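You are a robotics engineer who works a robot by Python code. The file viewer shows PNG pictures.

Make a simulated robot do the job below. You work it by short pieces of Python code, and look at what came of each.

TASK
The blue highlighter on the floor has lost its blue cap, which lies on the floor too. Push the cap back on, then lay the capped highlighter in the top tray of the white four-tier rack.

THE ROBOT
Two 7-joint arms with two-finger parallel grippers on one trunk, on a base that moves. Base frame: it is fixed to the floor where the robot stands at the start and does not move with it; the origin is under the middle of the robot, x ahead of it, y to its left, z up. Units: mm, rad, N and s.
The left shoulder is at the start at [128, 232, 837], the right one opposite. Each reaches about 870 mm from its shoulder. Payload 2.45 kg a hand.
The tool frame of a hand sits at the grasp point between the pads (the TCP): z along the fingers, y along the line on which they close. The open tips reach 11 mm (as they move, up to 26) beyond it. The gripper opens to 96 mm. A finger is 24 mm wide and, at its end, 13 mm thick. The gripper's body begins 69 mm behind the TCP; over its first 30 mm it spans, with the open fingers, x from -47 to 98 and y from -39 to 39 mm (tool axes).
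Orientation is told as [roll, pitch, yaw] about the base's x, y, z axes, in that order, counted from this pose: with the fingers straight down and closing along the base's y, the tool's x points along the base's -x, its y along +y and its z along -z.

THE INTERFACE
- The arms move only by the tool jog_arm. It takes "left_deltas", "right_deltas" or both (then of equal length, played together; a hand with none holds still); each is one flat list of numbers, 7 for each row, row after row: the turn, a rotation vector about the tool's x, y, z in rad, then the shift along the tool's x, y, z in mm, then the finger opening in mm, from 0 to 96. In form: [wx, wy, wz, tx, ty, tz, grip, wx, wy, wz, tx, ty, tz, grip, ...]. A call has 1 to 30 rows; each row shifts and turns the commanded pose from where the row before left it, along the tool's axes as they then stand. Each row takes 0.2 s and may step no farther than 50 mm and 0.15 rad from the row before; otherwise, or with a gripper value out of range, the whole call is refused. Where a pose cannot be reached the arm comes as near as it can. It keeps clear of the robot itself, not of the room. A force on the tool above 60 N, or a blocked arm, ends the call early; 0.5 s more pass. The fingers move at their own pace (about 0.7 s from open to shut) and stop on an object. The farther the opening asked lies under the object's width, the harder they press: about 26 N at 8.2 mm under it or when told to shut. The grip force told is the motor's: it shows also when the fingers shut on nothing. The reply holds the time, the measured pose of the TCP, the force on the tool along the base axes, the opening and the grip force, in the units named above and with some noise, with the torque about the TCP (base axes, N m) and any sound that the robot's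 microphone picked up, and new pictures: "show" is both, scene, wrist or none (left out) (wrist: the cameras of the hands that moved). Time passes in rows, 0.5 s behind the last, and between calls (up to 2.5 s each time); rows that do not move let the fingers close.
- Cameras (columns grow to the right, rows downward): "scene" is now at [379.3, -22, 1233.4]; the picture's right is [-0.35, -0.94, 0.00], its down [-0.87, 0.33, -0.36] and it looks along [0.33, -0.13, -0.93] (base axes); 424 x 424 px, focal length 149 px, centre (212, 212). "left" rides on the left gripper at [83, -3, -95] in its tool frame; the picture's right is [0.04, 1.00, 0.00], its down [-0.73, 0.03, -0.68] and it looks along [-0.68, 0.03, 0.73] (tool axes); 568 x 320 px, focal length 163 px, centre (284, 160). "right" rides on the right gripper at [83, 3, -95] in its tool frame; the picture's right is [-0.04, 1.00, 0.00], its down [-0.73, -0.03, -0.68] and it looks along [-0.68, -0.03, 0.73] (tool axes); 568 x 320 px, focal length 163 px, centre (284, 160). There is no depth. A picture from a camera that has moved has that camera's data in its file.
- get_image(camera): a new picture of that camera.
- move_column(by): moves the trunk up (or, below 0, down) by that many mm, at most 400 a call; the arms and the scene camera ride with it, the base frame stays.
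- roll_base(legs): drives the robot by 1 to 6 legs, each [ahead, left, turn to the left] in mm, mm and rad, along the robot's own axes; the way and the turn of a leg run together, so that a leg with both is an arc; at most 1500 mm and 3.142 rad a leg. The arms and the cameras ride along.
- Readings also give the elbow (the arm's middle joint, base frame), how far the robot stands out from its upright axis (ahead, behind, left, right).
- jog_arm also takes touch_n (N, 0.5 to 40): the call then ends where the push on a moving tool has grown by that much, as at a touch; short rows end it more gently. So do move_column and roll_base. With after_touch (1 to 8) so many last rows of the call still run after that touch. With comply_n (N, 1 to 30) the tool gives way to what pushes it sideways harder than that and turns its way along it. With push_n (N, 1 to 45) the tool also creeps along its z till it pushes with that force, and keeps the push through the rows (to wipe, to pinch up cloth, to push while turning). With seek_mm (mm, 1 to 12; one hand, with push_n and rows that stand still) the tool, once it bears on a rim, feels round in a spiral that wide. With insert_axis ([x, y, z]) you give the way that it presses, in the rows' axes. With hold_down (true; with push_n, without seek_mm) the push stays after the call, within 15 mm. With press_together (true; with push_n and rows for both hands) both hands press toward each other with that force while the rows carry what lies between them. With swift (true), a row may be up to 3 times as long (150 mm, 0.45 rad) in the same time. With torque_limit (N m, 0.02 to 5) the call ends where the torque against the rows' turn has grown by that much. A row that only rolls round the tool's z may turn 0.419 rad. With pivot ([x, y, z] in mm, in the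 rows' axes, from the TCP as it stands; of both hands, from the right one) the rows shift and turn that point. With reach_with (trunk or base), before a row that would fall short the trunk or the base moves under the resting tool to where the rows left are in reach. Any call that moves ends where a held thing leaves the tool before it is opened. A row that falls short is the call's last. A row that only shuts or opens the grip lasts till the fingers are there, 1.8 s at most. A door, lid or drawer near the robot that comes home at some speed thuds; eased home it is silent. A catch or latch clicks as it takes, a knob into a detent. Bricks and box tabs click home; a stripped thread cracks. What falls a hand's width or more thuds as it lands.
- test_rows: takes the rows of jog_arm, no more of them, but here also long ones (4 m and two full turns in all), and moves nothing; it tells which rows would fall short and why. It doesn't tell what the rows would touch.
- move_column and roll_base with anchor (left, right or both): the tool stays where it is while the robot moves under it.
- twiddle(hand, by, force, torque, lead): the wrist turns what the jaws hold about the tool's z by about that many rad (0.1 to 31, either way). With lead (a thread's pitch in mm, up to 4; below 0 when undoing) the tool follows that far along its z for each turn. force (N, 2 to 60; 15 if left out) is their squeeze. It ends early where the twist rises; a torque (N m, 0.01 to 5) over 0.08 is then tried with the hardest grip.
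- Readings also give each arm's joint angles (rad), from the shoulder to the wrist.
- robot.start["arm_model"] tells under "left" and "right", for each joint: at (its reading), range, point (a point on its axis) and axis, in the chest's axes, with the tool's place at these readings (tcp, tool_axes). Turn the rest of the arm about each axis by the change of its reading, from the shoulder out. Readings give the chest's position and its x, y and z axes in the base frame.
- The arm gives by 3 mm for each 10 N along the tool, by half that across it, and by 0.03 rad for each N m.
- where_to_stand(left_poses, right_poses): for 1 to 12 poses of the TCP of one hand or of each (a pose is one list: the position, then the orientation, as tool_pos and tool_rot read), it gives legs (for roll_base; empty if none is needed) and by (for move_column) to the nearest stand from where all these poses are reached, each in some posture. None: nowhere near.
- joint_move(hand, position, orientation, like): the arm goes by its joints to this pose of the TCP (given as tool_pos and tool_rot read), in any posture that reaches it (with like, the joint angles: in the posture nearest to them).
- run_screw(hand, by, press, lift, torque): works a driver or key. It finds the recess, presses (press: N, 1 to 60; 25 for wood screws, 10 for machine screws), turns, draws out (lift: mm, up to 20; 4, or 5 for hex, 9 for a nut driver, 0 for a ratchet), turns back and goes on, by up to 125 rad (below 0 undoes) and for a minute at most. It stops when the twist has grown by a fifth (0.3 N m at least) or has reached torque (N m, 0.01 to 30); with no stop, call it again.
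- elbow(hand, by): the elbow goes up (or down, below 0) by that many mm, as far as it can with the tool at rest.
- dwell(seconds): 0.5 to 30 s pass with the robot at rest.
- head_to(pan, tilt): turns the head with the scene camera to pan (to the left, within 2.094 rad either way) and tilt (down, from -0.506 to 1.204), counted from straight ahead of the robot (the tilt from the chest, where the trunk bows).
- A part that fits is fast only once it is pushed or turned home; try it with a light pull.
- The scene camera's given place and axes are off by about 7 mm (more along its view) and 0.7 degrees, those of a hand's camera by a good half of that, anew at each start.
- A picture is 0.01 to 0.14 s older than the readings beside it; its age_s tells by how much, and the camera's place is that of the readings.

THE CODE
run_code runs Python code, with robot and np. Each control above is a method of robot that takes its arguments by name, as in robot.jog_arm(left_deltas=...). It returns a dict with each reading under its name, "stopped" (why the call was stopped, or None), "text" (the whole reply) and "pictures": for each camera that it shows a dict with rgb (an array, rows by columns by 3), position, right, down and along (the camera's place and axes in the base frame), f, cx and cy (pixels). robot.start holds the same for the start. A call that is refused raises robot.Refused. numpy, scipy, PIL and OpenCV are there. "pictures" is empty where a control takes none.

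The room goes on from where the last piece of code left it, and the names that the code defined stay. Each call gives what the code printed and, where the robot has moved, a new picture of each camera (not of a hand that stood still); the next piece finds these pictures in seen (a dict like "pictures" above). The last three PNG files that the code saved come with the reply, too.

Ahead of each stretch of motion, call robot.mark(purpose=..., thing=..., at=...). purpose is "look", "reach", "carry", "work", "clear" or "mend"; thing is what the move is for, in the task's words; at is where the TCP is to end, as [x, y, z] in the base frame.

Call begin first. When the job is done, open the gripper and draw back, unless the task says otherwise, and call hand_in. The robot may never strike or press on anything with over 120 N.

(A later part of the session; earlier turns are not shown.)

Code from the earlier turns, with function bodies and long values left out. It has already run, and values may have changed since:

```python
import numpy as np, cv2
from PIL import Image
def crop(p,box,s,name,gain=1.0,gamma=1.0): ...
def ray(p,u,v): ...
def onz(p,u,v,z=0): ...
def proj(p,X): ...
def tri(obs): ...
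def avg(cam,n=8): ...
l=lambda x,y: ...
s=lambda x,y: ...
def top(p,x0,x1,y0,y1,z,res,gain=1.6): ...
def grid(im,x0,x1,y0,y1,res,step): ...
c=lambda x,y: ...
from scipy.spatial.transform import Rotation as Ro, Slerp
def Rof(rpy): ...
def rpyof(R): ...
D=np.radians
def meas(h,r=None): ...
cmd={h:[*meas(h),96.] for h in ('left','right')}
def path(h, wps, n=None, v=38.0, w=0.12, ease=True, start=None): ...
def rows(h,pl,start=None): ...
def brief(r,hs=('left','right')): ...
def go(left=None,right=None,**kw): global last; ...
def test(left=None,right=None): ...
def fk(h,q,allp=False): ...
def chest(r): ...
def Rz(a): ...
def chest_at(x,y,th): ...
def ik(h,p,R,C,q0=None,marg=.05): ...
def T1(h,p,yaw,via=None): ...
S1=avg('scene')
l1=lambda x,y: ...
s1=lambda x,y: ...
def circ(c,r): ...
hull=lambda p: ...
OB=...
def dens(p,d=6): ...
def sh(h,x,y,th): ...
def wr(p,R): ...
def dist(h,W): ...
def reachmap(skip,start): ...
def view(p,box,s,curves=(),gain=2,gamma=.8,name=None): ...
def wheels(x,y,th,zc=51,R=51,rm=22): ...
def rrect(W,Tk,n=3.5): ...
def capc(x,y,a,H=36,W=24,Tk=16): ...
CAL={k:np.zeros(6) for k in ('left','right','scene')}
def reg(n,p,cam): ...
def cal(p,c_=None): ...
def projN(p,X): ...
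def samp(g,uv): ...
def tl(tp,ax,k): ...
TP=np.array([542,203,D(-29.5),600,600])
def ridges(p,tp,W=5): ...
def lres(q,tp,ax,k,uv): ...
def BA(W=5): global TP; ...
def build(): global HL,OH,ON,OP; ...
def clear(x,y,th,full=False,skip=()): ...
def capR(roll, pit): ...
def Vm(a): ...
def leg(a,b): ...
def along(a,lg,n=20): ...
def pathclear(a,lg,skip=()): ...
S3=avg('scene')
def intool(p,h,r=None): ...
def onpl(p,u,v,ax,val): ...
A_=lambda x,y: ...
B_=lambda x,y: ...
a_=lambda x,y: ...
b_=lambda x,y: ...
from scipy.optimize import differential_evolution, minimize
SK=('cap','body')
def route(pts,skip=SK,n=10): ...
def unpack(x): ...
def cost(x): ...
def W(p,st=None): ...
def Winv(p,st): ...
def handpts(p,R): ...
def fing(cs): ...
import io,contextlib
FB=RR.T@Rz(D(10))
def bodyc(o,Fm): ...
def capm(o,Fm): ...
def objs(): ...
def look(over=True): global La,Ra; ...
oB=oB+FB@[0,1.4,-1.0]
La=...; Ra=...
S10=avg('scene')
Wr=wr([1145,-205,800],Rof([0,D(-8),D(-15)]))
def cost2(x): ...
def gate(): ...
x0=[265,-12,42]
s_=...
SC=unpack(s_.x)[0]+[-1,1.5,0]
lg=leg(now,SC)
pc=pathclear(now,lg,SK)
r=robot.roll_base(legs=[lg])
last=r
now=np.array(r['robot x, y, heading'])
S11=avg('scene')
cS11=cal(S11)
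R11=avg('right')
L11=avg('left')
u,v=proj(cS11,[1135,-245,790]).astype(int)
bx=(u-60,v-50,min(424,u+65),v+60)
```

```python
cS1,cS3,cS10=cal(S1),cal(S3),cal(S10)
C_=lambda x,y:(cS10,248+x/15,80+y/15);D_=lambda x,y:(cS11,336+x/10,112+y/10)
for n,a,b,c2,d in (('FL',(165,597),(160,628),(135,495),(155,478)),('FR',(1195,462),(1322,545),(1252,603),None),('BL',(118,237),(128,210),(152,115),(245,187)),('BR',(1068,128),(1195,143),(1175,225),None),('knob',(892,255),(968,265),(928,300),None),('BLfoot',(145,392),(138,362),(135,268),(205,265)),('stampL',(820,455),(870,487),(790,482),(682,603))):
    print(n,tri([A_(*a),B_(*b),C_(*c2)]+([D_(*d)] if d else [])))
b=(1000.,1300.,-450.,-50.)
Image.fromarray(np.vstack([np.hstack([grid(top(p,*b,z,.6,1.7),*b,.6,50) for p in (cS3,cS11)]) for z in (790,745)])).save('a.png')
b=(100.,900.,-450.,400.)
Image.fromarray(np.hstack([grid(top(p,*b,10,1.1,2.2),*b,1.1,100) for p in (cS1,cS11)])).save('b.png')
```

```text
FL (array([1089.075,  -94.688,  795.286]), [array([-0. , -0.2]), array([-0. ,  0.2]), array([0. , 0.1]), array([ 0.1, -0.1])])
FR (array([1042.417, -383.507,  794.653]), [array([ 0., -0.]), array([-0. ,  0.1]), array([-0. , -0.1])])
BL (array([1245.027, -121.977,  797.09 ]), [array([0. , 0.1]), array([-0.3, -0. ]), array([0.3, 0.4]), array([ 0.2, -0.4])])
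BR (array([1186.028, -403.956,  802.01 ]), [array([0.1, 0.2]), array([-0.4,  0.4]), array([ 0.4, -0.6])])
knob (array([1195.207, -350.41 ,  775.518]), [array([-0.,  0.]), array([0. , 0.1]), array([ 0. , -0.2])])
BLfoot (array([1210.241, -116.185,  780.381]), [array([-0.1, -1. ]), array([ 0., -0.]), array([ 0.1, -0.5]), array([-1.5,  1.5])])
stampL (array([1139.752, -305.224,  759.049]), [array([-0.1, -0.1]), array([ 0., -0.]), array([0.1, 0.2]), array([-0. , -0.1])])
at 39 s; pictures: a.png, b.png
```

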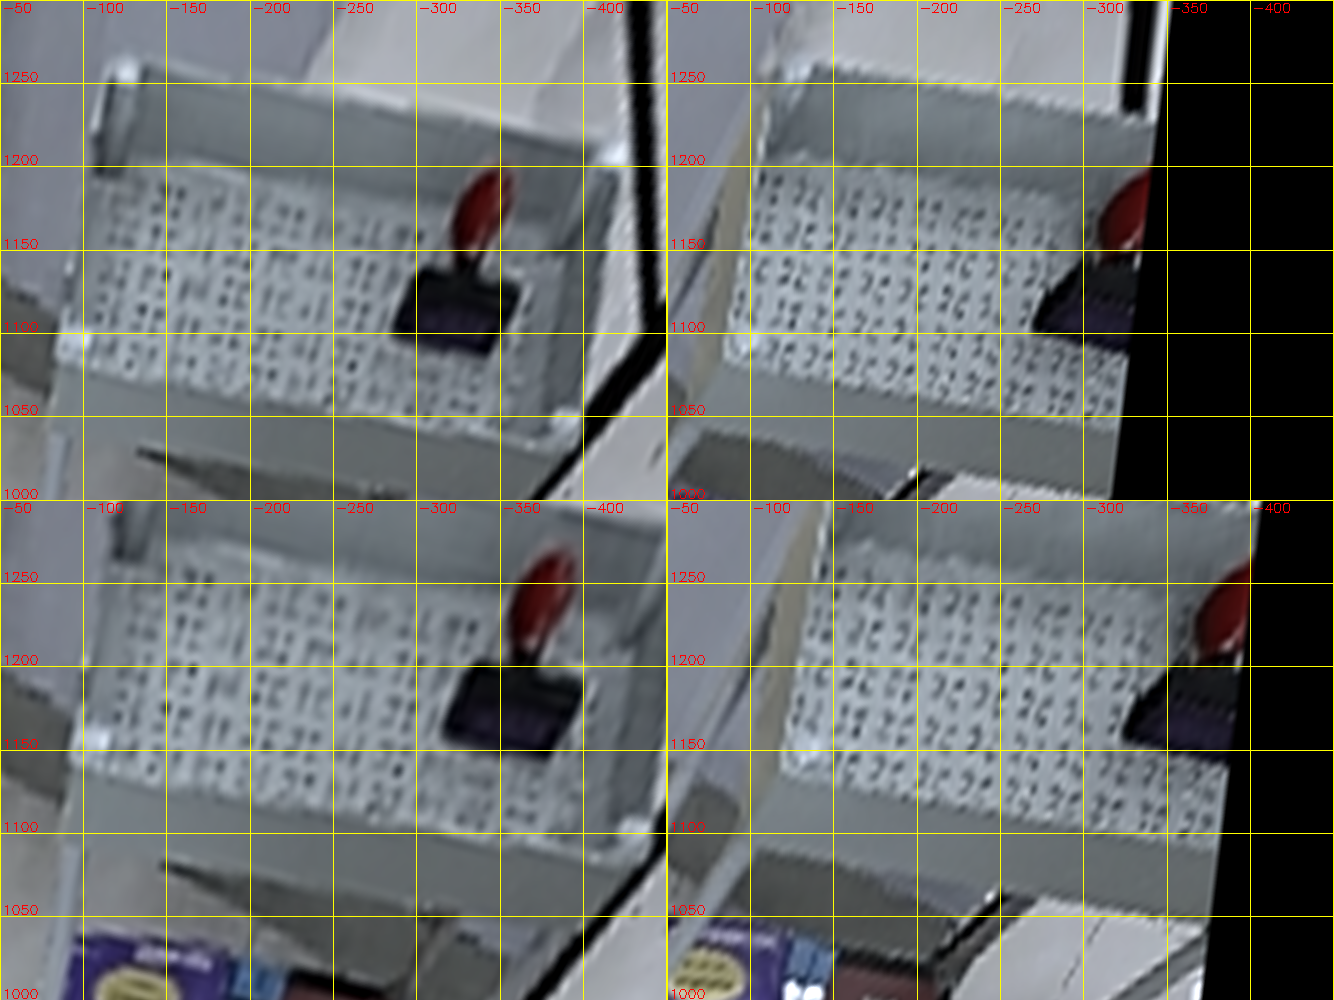

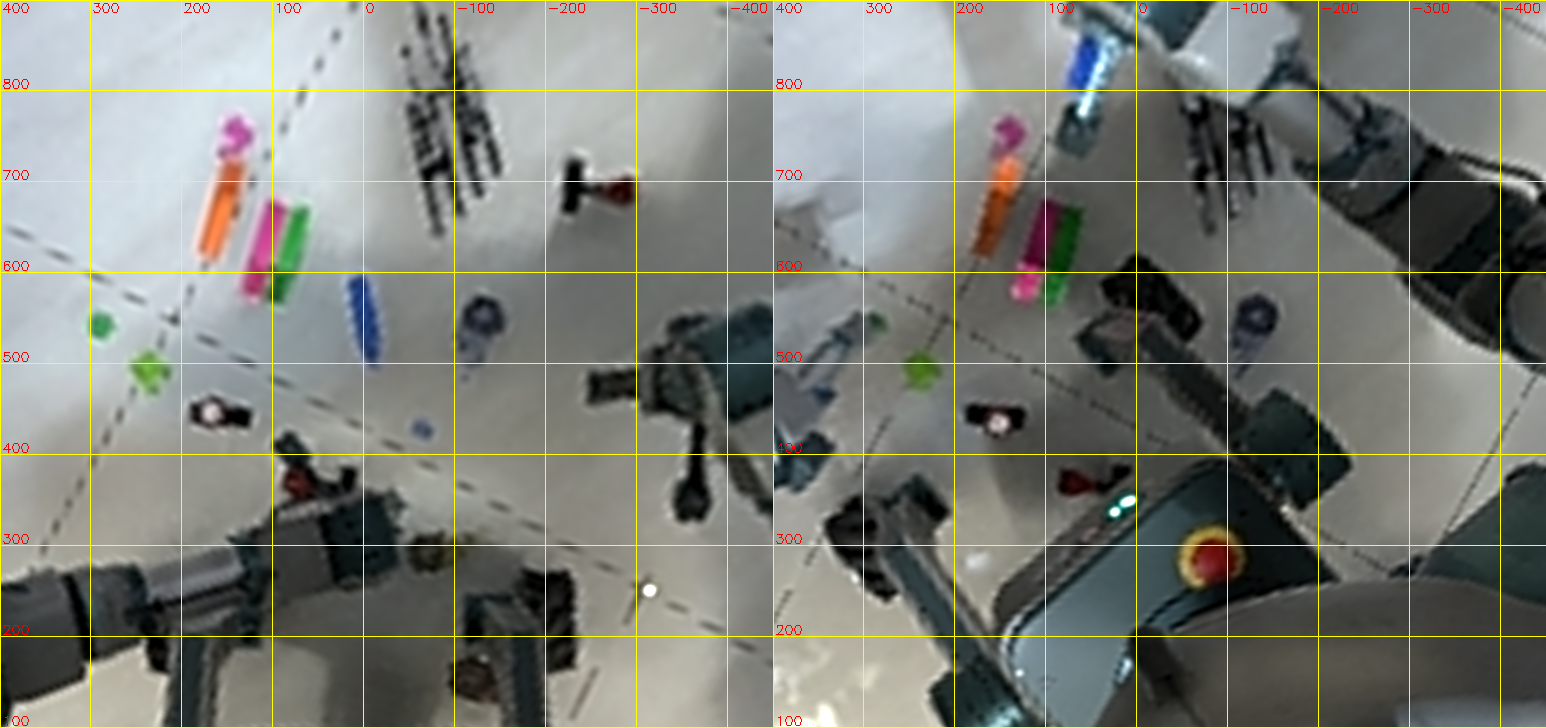

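```python
def RH(yaw,pit=0): return Ro.from_euler('ZY',[D(yaw),D(pit)]).as_matrix()@FB.T
pT=np.array([1143,-203,780.]);RT=RH(-12)
wps=[([880,20,590],RH(-12,-25),0),([945,-95,790],RH(-12,-35),0),([1000,-150,858],RH(-12,-28),0),([1090,-190,862],RH(-12,-12),0),(pT+[-3,0,55],RH(-12,-2),0)]
pl=path('right',wps,v=40,w=.12);print(len(pl))
test(right=pl);test(right=pl+[(pT+[0,0,25],RT,0),(pT-[0,0,10],RT,0)])
C=chest(last);q=last['right_joint angles']
nrm=np.array([np.cos(D(-9.5)),np.sin(D(-9.5)),0])
for p_,R_,g in pl+[(pT,RT,0)]:
    q,er=ik('right',p_,R_,C,q0=q,marg=.01)
    P_=np.array([p_+R_@a for a in [oB+FB@[t,0,-8] for t in np.linspace(-38,75,12)]+[np.array(a) for a in ((98,0,-72),(47,0,-69),(-47,0,-69),(-50,0,-200))]])
    dx=(np.array([1060,-205,0])-P_)@nrm;dz=P_[:,2]-797
    print(p_.round(),q.round(2),er,np.hypot(np.maximum(dx,0),np.maximum(dz,0)).min().round(),(C[0]+C[1]@fk('right',q,True)[2][3]).round())
```

```text
20
every row is in reach
every row is in reach
[796.  91. 421.] [ 0.63  0.45 -0.27  2.15  0.3  -2.    1.43] 0.0 254.0 [ 645. -173.  512.]
[810.  79. 449.] [ 0.69  0.62 -0.36  2.22  0.41 -2.    1.56] 0.0 236.0 [ 690. -199.  542.]
[826.  66. 481.] [ 0.77  0.77 -0.43  2.28  0.5  -2.    1.66] 0.0 217.0 [ 728. -218.  578.]
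[842.  52. 513.] [ 0.85  0.9  -0.47  2.33  0.57 -2.    1.71] 0.0 198.0 [ 755. -234.  613.]
[858.  39. 545.] [ 0.92  1.   -0.49  2.38  0.62 -2.    1.74] 0.0 179.0 [ 773. -247.  645.]
[873.  25. 577.] [ 0.97  1.09 -0.49  2.42  0.66 -2.    1.73] 0.0 161.0 [ 783. -260.  675.]
[886.   9. 609.] [ 0.98  1.17 -0.42  2.44  0.72 -2.    1.7 ] 0.0 146.0 [ 787. -275.  700.]
[896.  -9. 641.] [ 0.98  1.26 -0.33  2.46  0.8  -1.98  1.68] 0.0 132.0 [ 786. -292.  730.]
[907. -27. 672.] [ 0.96  1.38 -0.23  2.46  0.9  -1.93  1.67] 0.0 119.0 [ 781. -312.  767.]
[917. -46. 704.] [ 0.77  1.39  0.07  2.45  0.94 -1.96  1.58] 0.0 105.0 [ 773. -322.  772.]
[928. -64. 736.] [ 0.65  1.38  0.31  2.42  0.96 -2.    1.47] 0.0 92.0 [ 767. -328.  770.]
[939. -83. 768.] [ 0.5   1.41  0.56  2.39  1.   -2.    1.38] 0.0 78.0 [ 761. -336.  781.]
[ 953. -102.  797.] [ 0.39  1.42  0.75  2.31  1.03 -2.    1.28] 0.0 61.0 [ 757. -341.  790.]
[ 972. -122.  823.] [ 0.35  1.45  0.87  2.19  1.09 -2.    1.17] 0.0 49.0 [ 758. -343.  803.]
[ 994. -141.  845.] [ 0.37  1.49  0.89  2.04  1.13 -1.99  1.07] 0.0 49.0 [ 760. -341.  816.]
[1023. -159.  857.] [ 0.37  1.56  0.88  1.85  1.19 -1.95  0.96] 0.0 43.0 [ 763. -337.  838.]
[1056. -175.  860.] [ 0.32  1.65  0.86  1.61  1.28 -1.89  0.86] 0.0 34.0 [ 768. -328.  868.]
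[1090. -189.  857.] [ 0.22  1.77  0.84  1.34  1.4  -1.81  0.73] 0.0 24.0 [ 777. -310.  900.]
[1120. -198.  846.] [ 0.05  1.9   0.84  1.04  1.54 -1.76  0.59] 0.0 14.0 [ 793. -278.  926.]
[1140. -203.  835.] [-0.09  1.99  0.86  0.81  1.64 -1.73  0.46] 0.0 7.0 [ 808. -247.  936.]
[1143. -203.  780.] [-0.16  1.93  0.85  0.87  1.67 -1.66  0.49] 0.0 0.0 [ 811. -257.  913.]
at 39 s; pictures: scene
```

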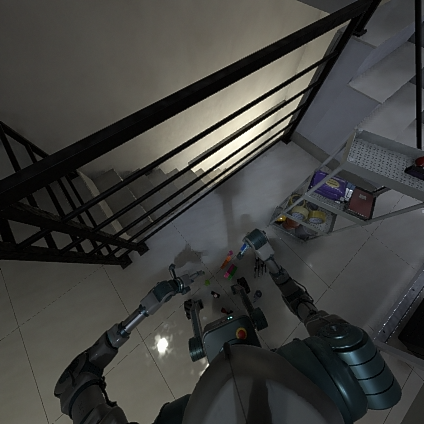

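```python
wps=[([880,15,590],RH(-12,-32),0),([945,-100,800],RH(-12,-40),0),([1000,-152,872],RH(-12,-30),0),([1090,-190,868],RH(-12,-11),0),(pT+[-3,0,55],RH(-12,-2),0)]
pl=path('right',wps,v=40,w=.12)
t=robot.test_rows(right_deltas=rows('right',pl))['text'];print(t);assert 'every row' in t
robot.mark(purpose='carry',thing='capped blue highlighter',at=[float(a) for a in pT])
r=go(right=pl)
R12=avg('right');R12['cam']='right';cR12=cal(R12)
crop(R12,(0,0,568,320),3,'a.png',1.6,0.85)
b=(1000.,1300.,-450.,-50.)
Image.fromarray(np.vstack([np.hstack([grid(top(p,*b,z,.6,1.7),*b,.6,50) for p in (cR12,cS11)]) for z in (792,755)])).save('b.png')
```

```text
every row is in reach
t 44.1 stopped: None
left [521.7, 304.9, 348.1] [0.61, -0.111, -2.229] F [0.2, 0.0, 0.2] M [0.02, -0.02, 0.0] w 69.5 0.0 q [1.007, 0.831, -1.232, 2.044, 0.944, -0.833, -1.88] elb [152.0, 504.4, 595.8]
right [1140.6, -204.3, 833.9] [-0.002, -0.173, -0.213] F [-0.2, -0.4, -0.6] M [0.0, -0.03, -0.01] w 24.8 23.3 q [0.131, 2.098, 0.344, 0.845, 1.962, -1.59, 0.443] elb [793.3, -244.0, 968.9]
right joints allow a turn about the tool's z of [2.618, -3.316]
at 44 s; pictures: scene, right, a.png, b.png
```

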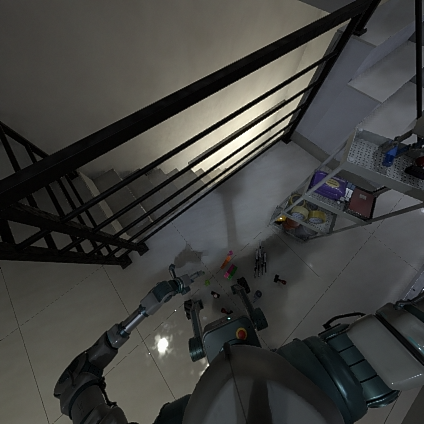

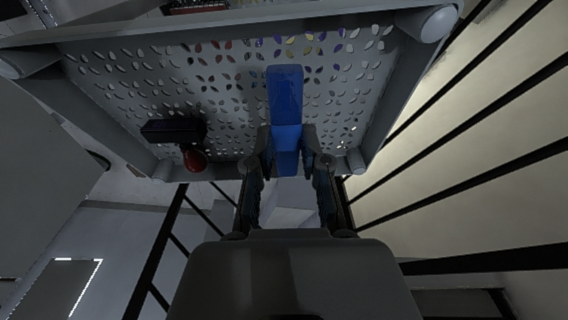

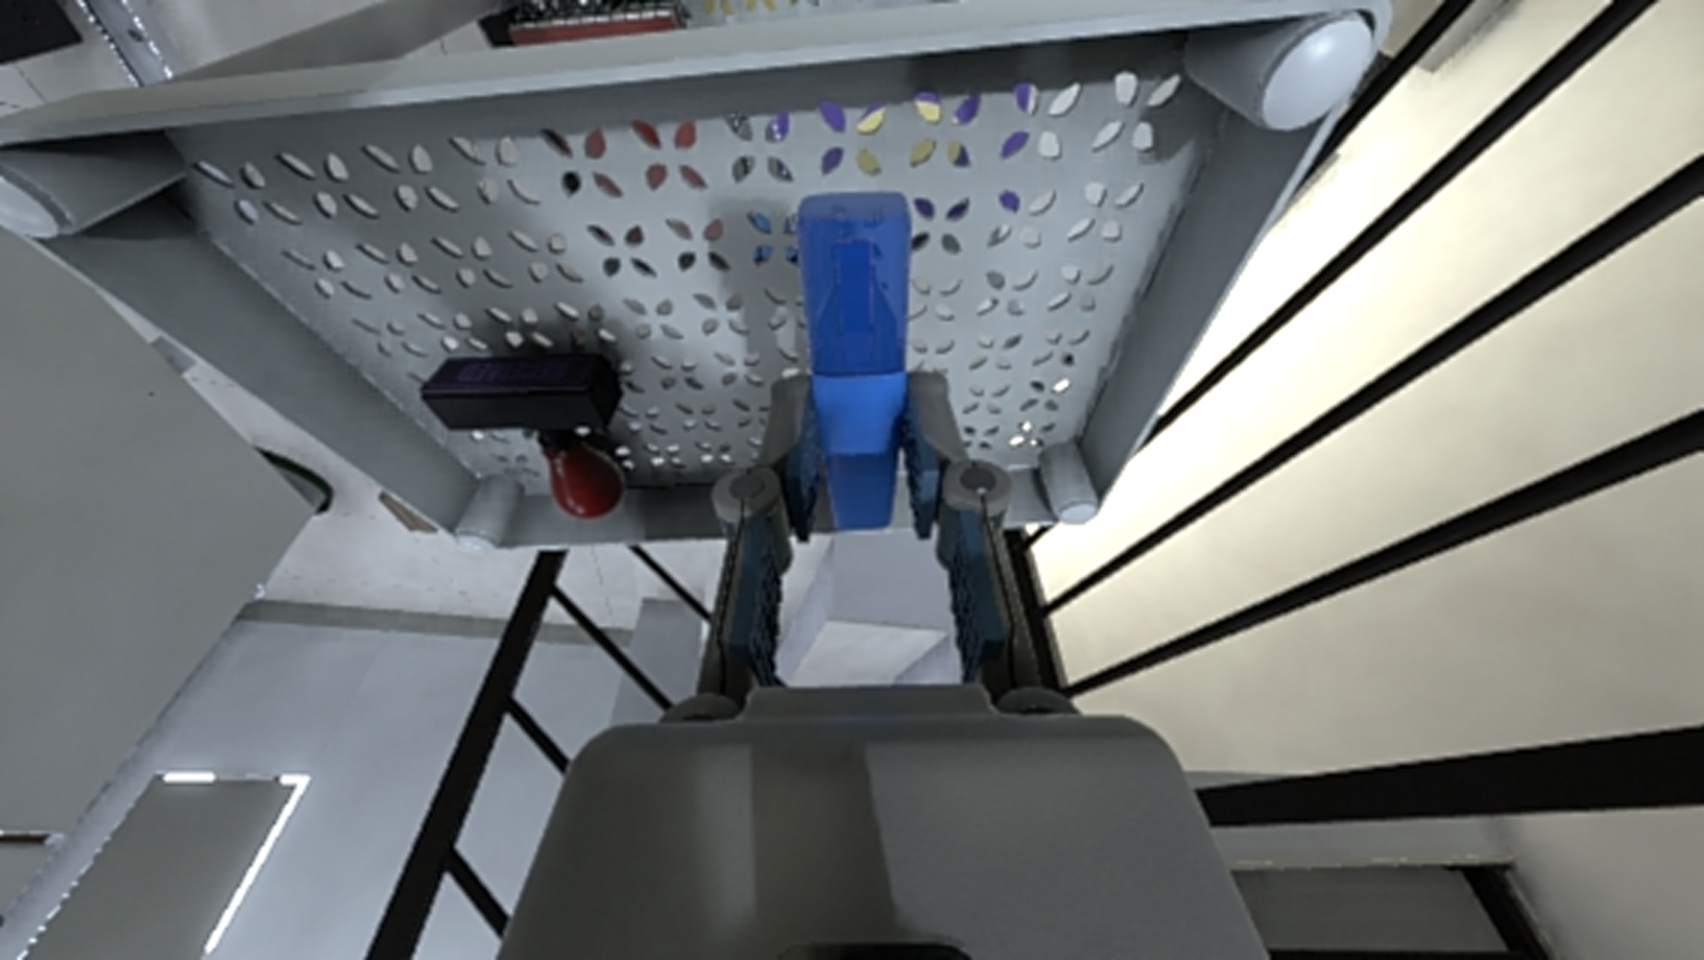

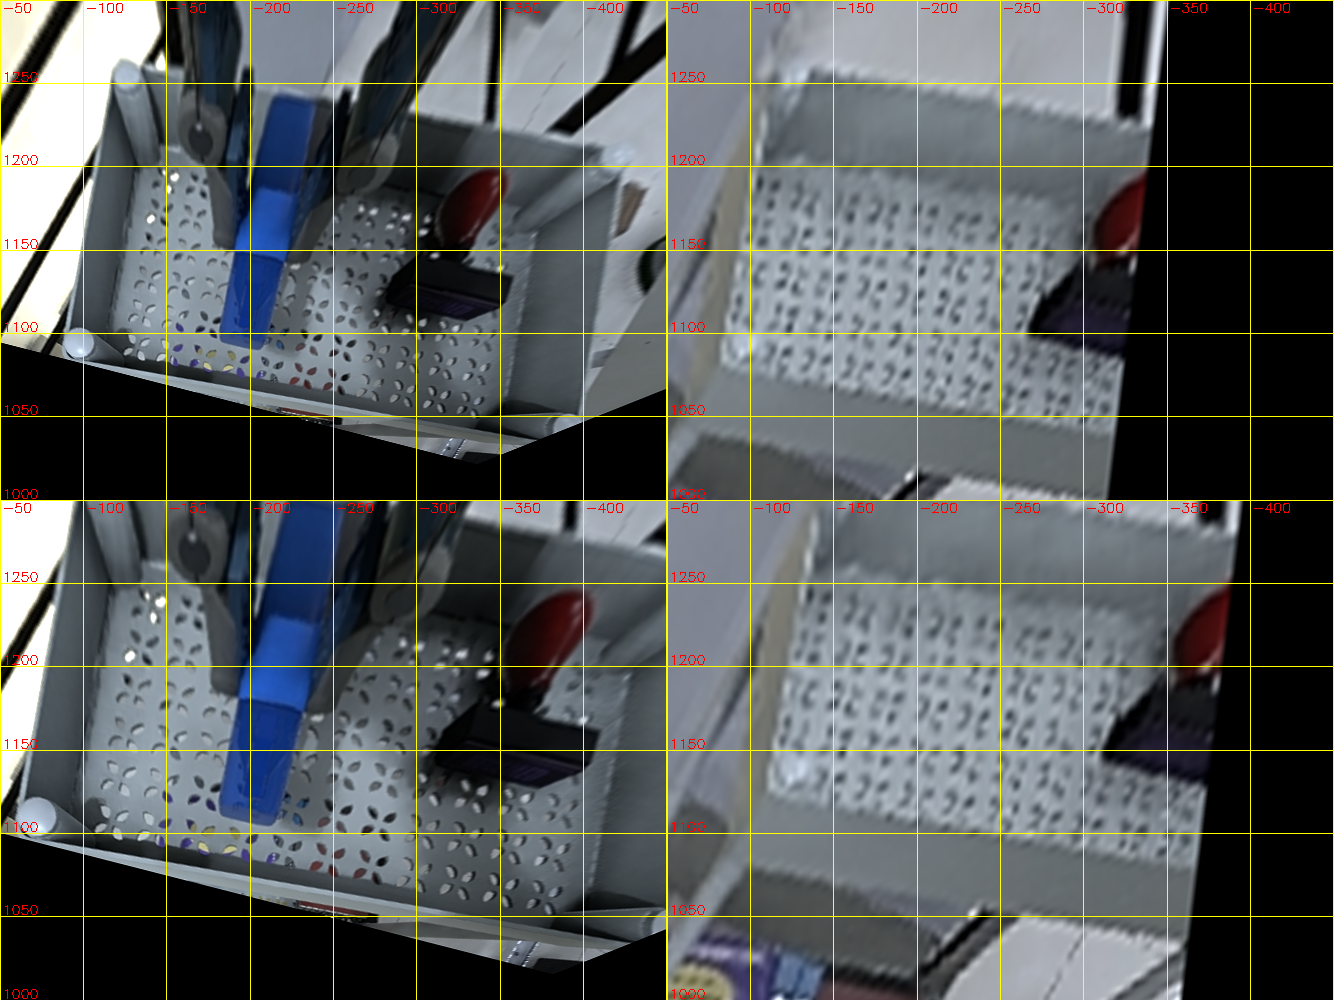

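```python
pT=np.array([1158,-205,785.])
pl=path('right',[(pT+[-2,0,38],RT,0),(pT+[0,0,12],RT,0)],n=5)
pl2=[(pT+[0,0,z],RT,0) for z in np.arange(10,-11,-1.5)]
t=robot.test_rows(right_deltas=rows('right',pl+pl2))['text'];print(t);assert 'every row' in t
robot.mark(purpose='carry',thing='capped blue highlighter',at=[float(a) for a in pT])
r=go(right=pl)
if not r['stopped'] and np.linalg.norm(r['right_wrist_force'])<2.5: r=go(right=pl2,touch_n=2.5)
R13=avg('right');crop(R13,(0,0,568,320),3,'a.png',1.6,0.85)
```

```text
every row is in reach
t 45.6 stopped: None
left [521.8, 304.9, 348.0] [0.61, -0.111, -2.229] F [-0.1, 0.4, -0.6] M [-0.02, 0.0, -0.01] w 69.5 0.0 q [1.007, 0.831, -1.232, 2.044, 0.944, -0.833, -1.88] elb [152.0, 504.4, 595.8]
right [1158.2, -205.7, 795.8] [0.0, -0.138, -0.21] F [-0.6, 0.1, -0.8] M [0.0, 0.0, 0.02] w 24.8 23.8 q [-0.049, 2.107, 0.394, 0.721, 2.032, -1.555, 0.372] elb [808.0, -228.5, 953.8]
right joints allow a turn about the tool's z of [2.793, -3.316]
t 48.2 stopped: stopped in row 10 (right hand): the force on the tool changed by as much as was asked; the commanded pose now lies on the row's line, as far along as the tool got
left [521.6, 304.8, 347.9] [0.612, -0.111, -2.228] F [0.5, -0.3, -0.4] M [0.04, -0.03, -0.03] w 69.5 0.0 q [1.007, 0.831, -1.234, 2.044, 0.944, -0.833, -1.88] elb [152.0, 504.4, 595.8]
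right [1157.4, -206.7, 783.6] [0.0, -0.14, -0.211] F [0.2, -0.5, 2.9] M [0.01, -0.05, -0.01] w 24.8 23.7 q [-0.04, 2.084, 0.387, 0.763, 2.016, -1.529, 0.393] elb [809.8, -233.7, 947.4]
right joints allow a turn about the tool's z of [2.618, -3.316]
stopped in row 10 (right hand) the force on the tool changed by as much as was asked; the commanded pose now lies on the row's line, as far along as the tool got
at 48 s; pictures: scene, right, a.png
```

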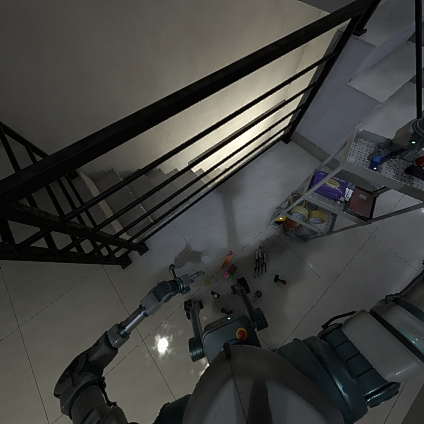

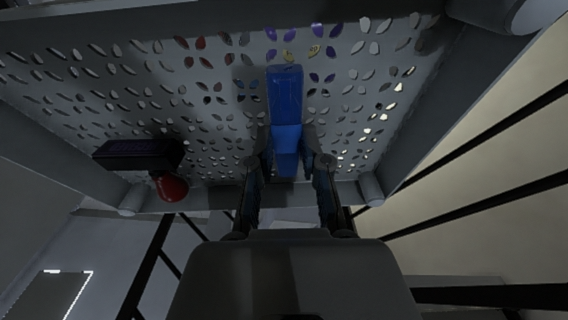

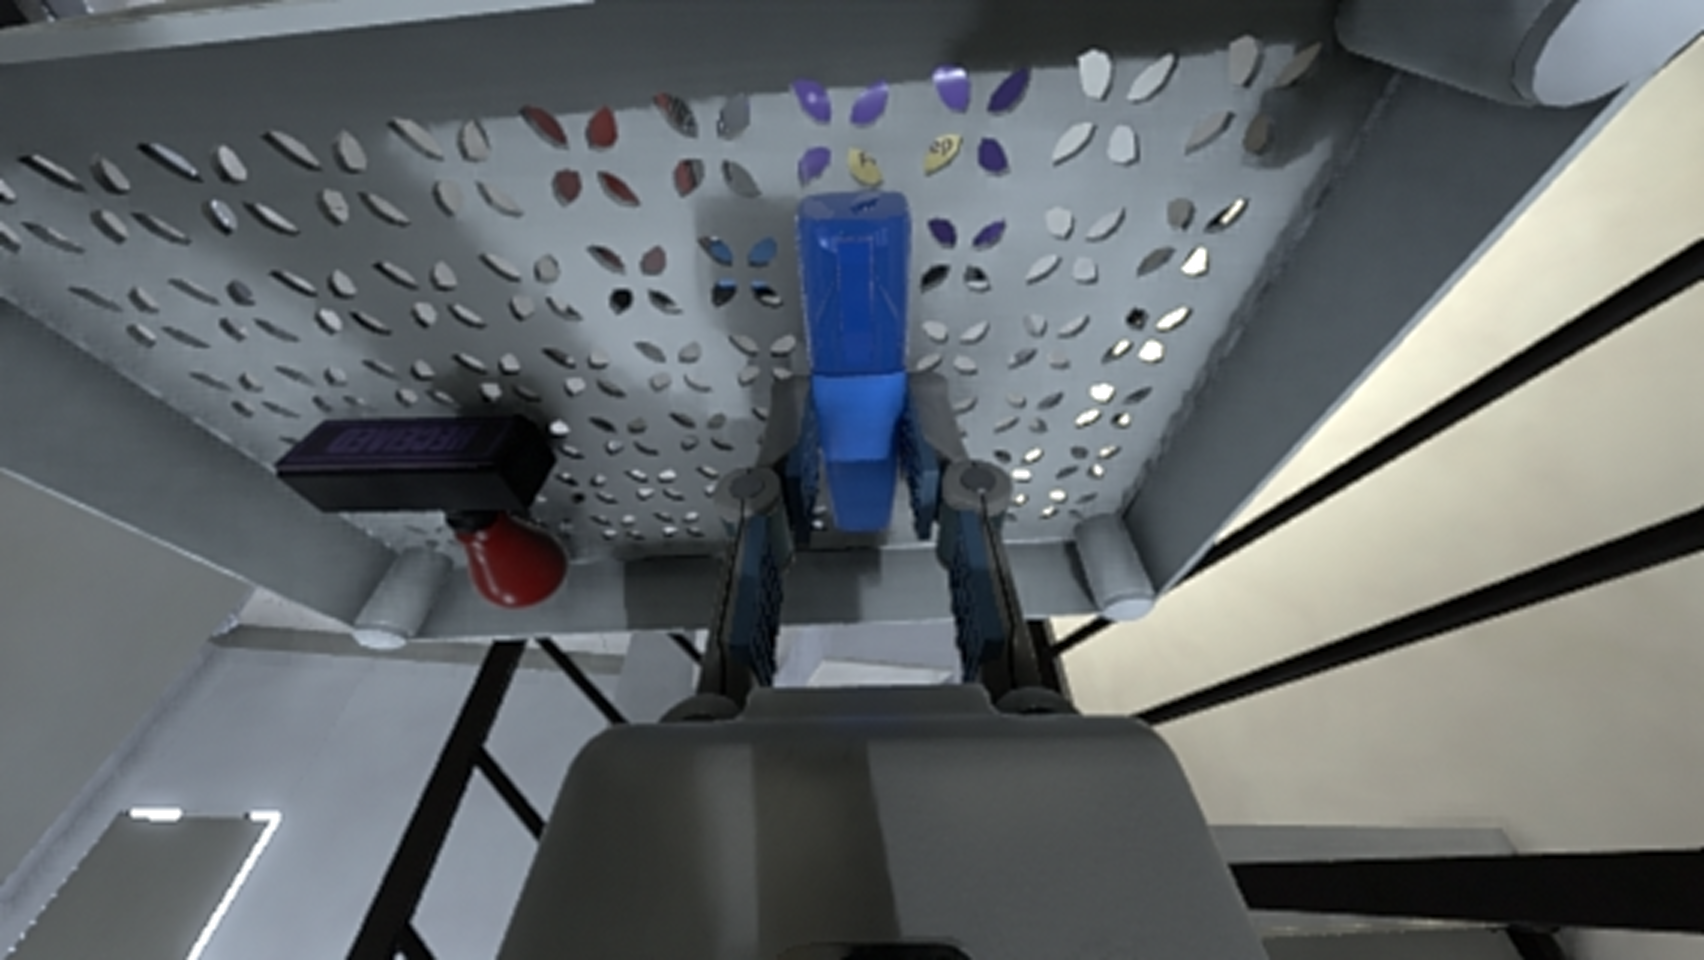

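```python
p_,R_=cmd['right'][:2];pe=np.array([1045,-180,895.])
pl=[(p_+[0,0,.5],R_,28),(p_+[0,0,.5],R_,46),(p_+[0,0,.5],R_,46)]
pl+=path('right',[(p_+[-6,0,62],R_,50),(pe,RH(-12,-14),70)],v=32,start=pl[-1])
t=robot.test_rows(right_deltas=rows('right',pl))['text'];print(t);assert 'every row' in t
robot.mark(purpose='clear',thing='capped blue highlighter',at=[float(a) for a in pe])
r=go(right=pl)
R14=avg('right');R14['cam']='right';S14=avg('scene');S14['cam']='scene'
crop(R14,(150,60,420,240),5,'a.png',1.6,0.85)
Image.fromarray(np.hstack([view(p,(336,112,424,222),8,gain=1.7) for p in (S11,S14)])).save('b.png')
b=(100.,900.,-450.,400.)
Image.fromarray(np.hstack([grid(top(cal(p),*b,10,1.1,2.2),*b,1.1,100) for p in (S1,S14)])).save('c.png')
```

```text
every row is in reach
t 52.0 stopped: None
left [521.8, 304.8, 348.0] [0.609, -0.11, -2.228] F [0.1, -0.3, -0.6] M [0.01, 0.04, 0.04] w 69.5 0.1 q [1.009, 0.831, -1.232, 2.044, 0.944, -0.834, -1.88] elb [149.3, 508.9, 593.6]
right [1048.1, -178.4, 895.6] [0.0, -0.378, -0.208] F [0.1, 0.4, -0.3] M [0.0, 0.0, 0.01] w 70.9 0.1 q [0.796, 1.976, 0.155, 1.499, 1.667, -1.696, 0.84] elb [728.2, -329.8, 965.2]
right joints allow a turn about the tool's z of [2.094, -3.84]
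at 52 s; pictures: scene, right, a.png, b.png, c.png
```

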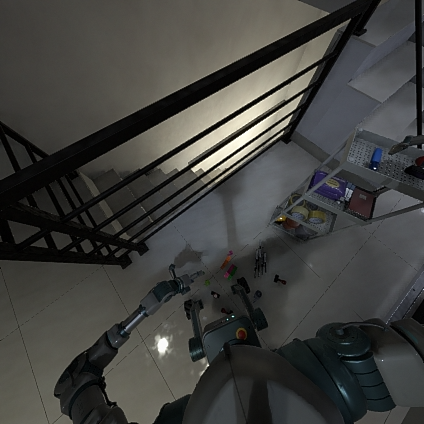

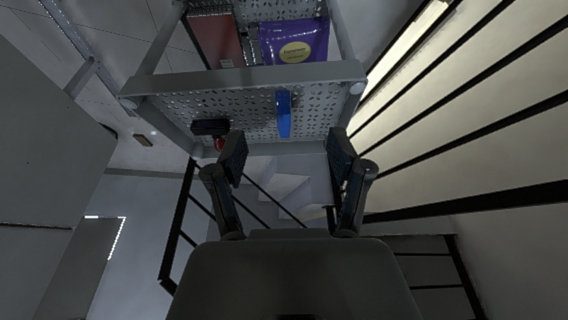

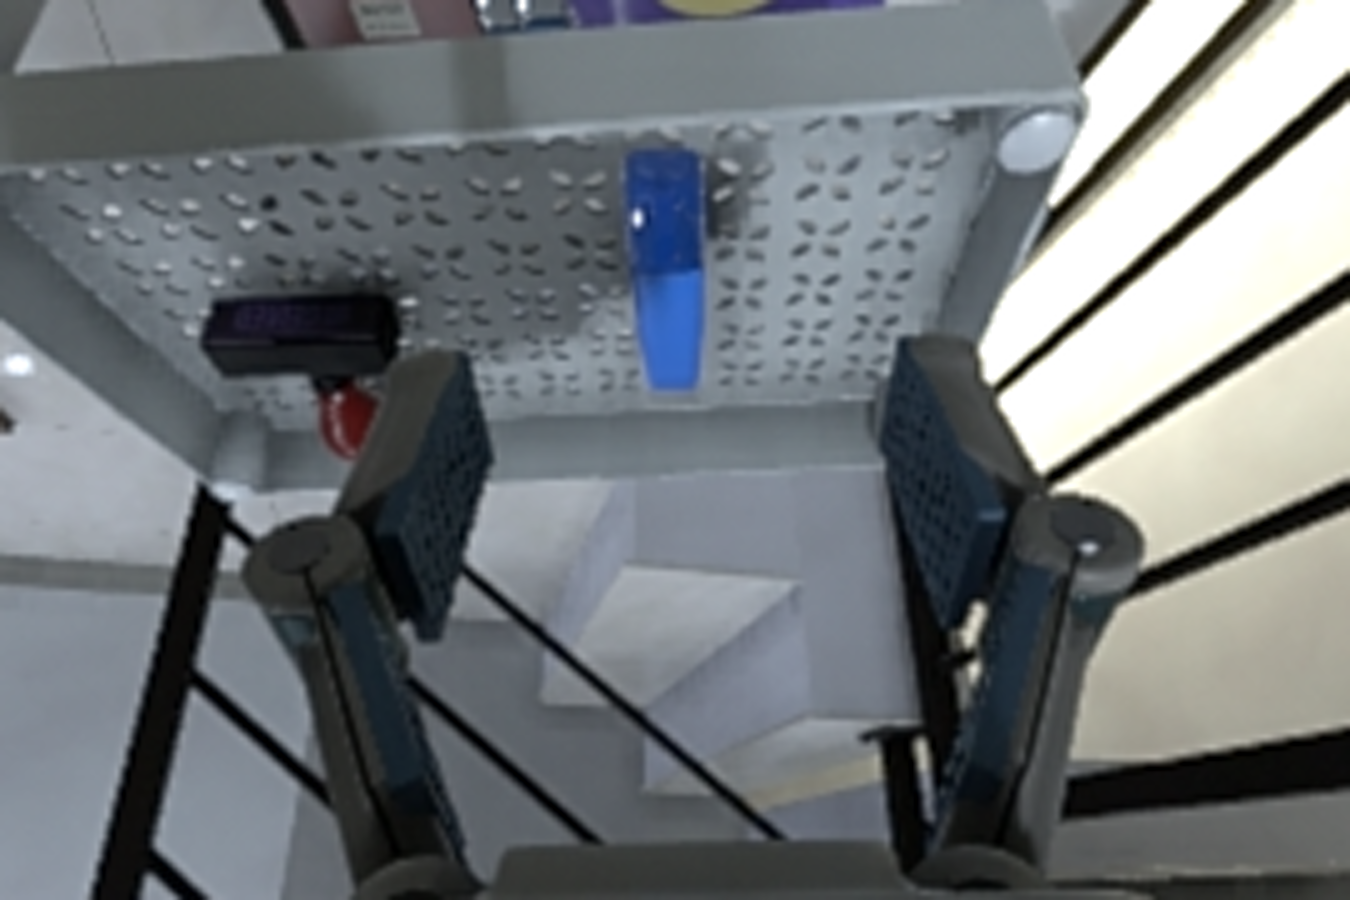

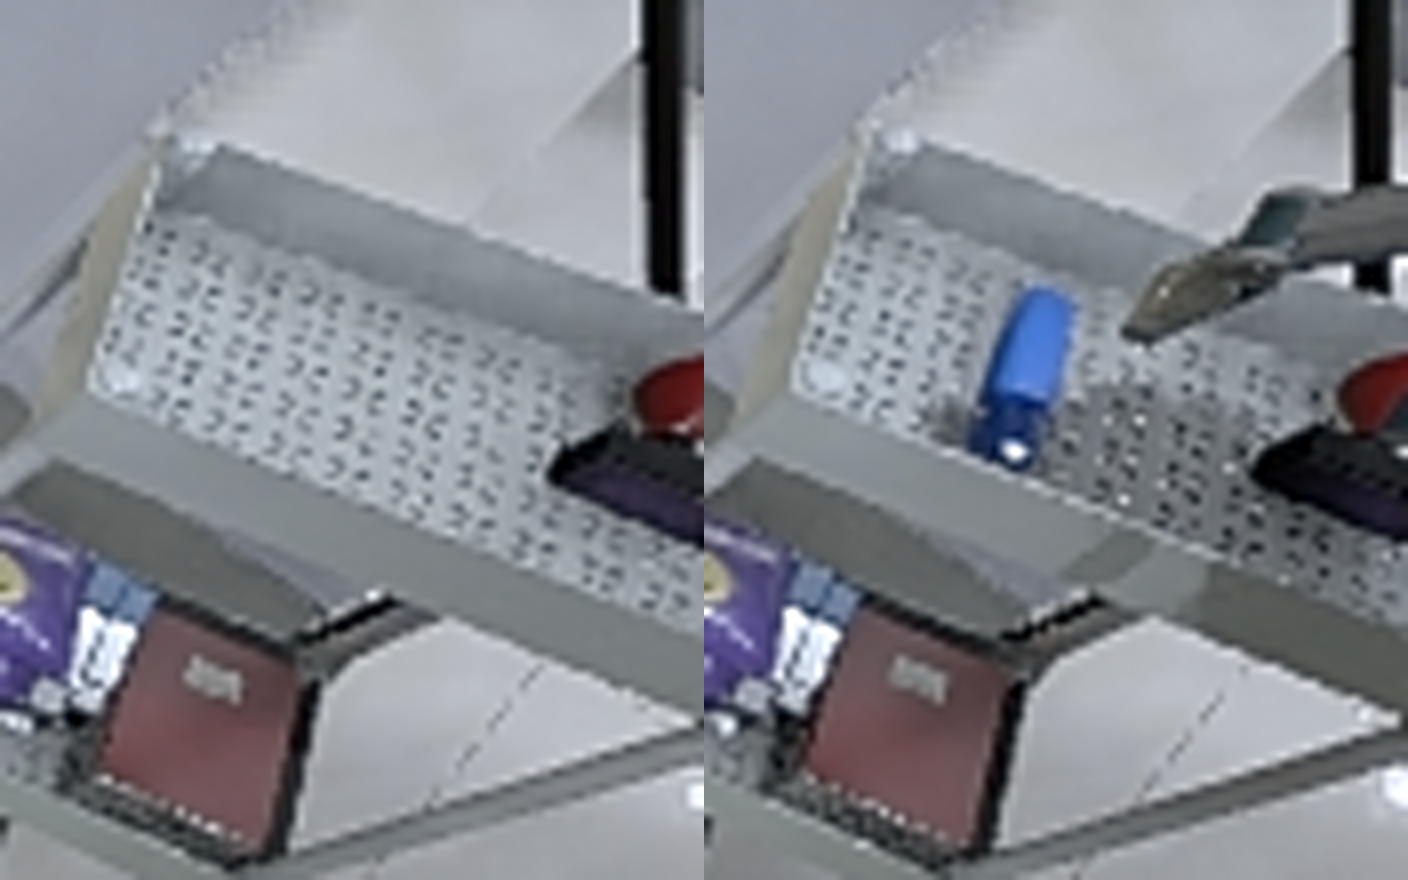

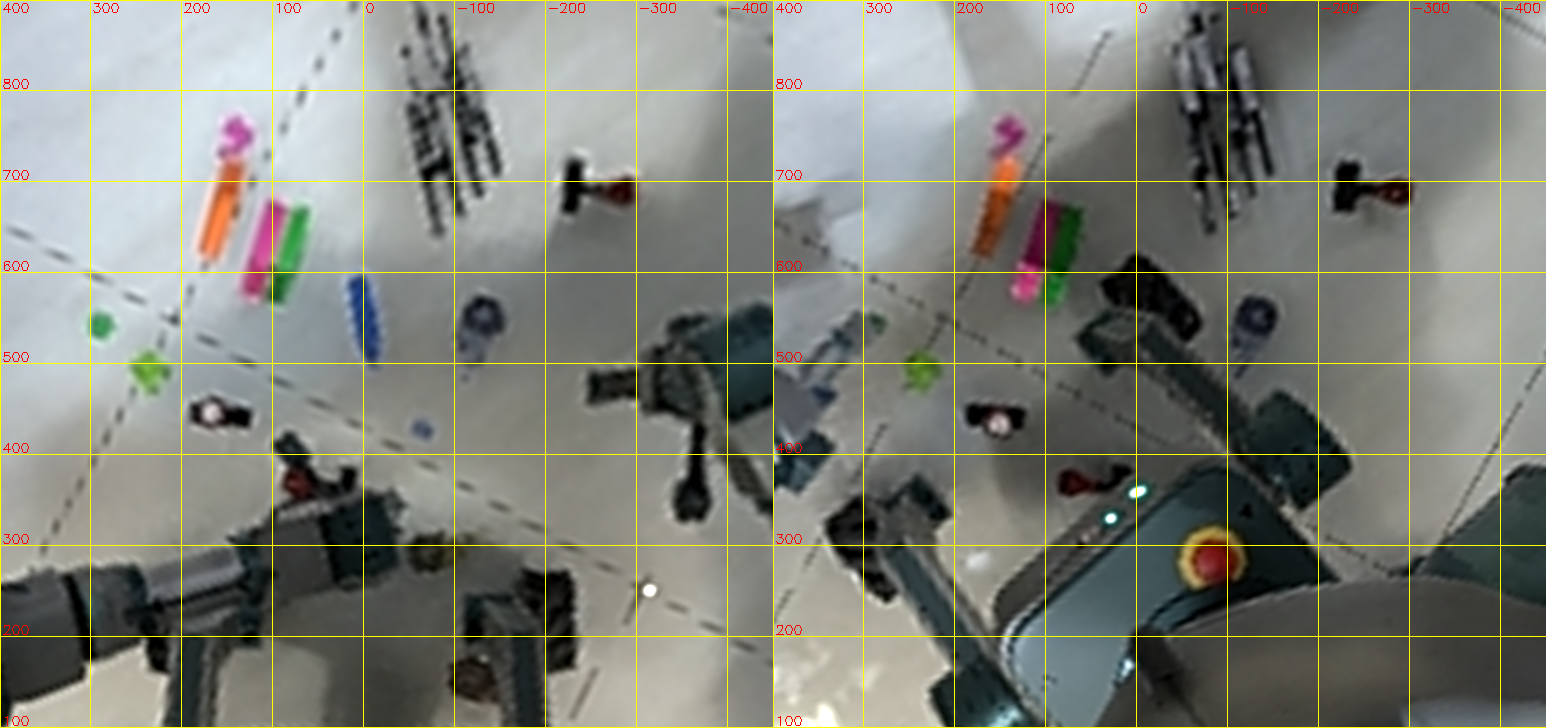

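Request:
hand_in()

```text
Handed in.
```

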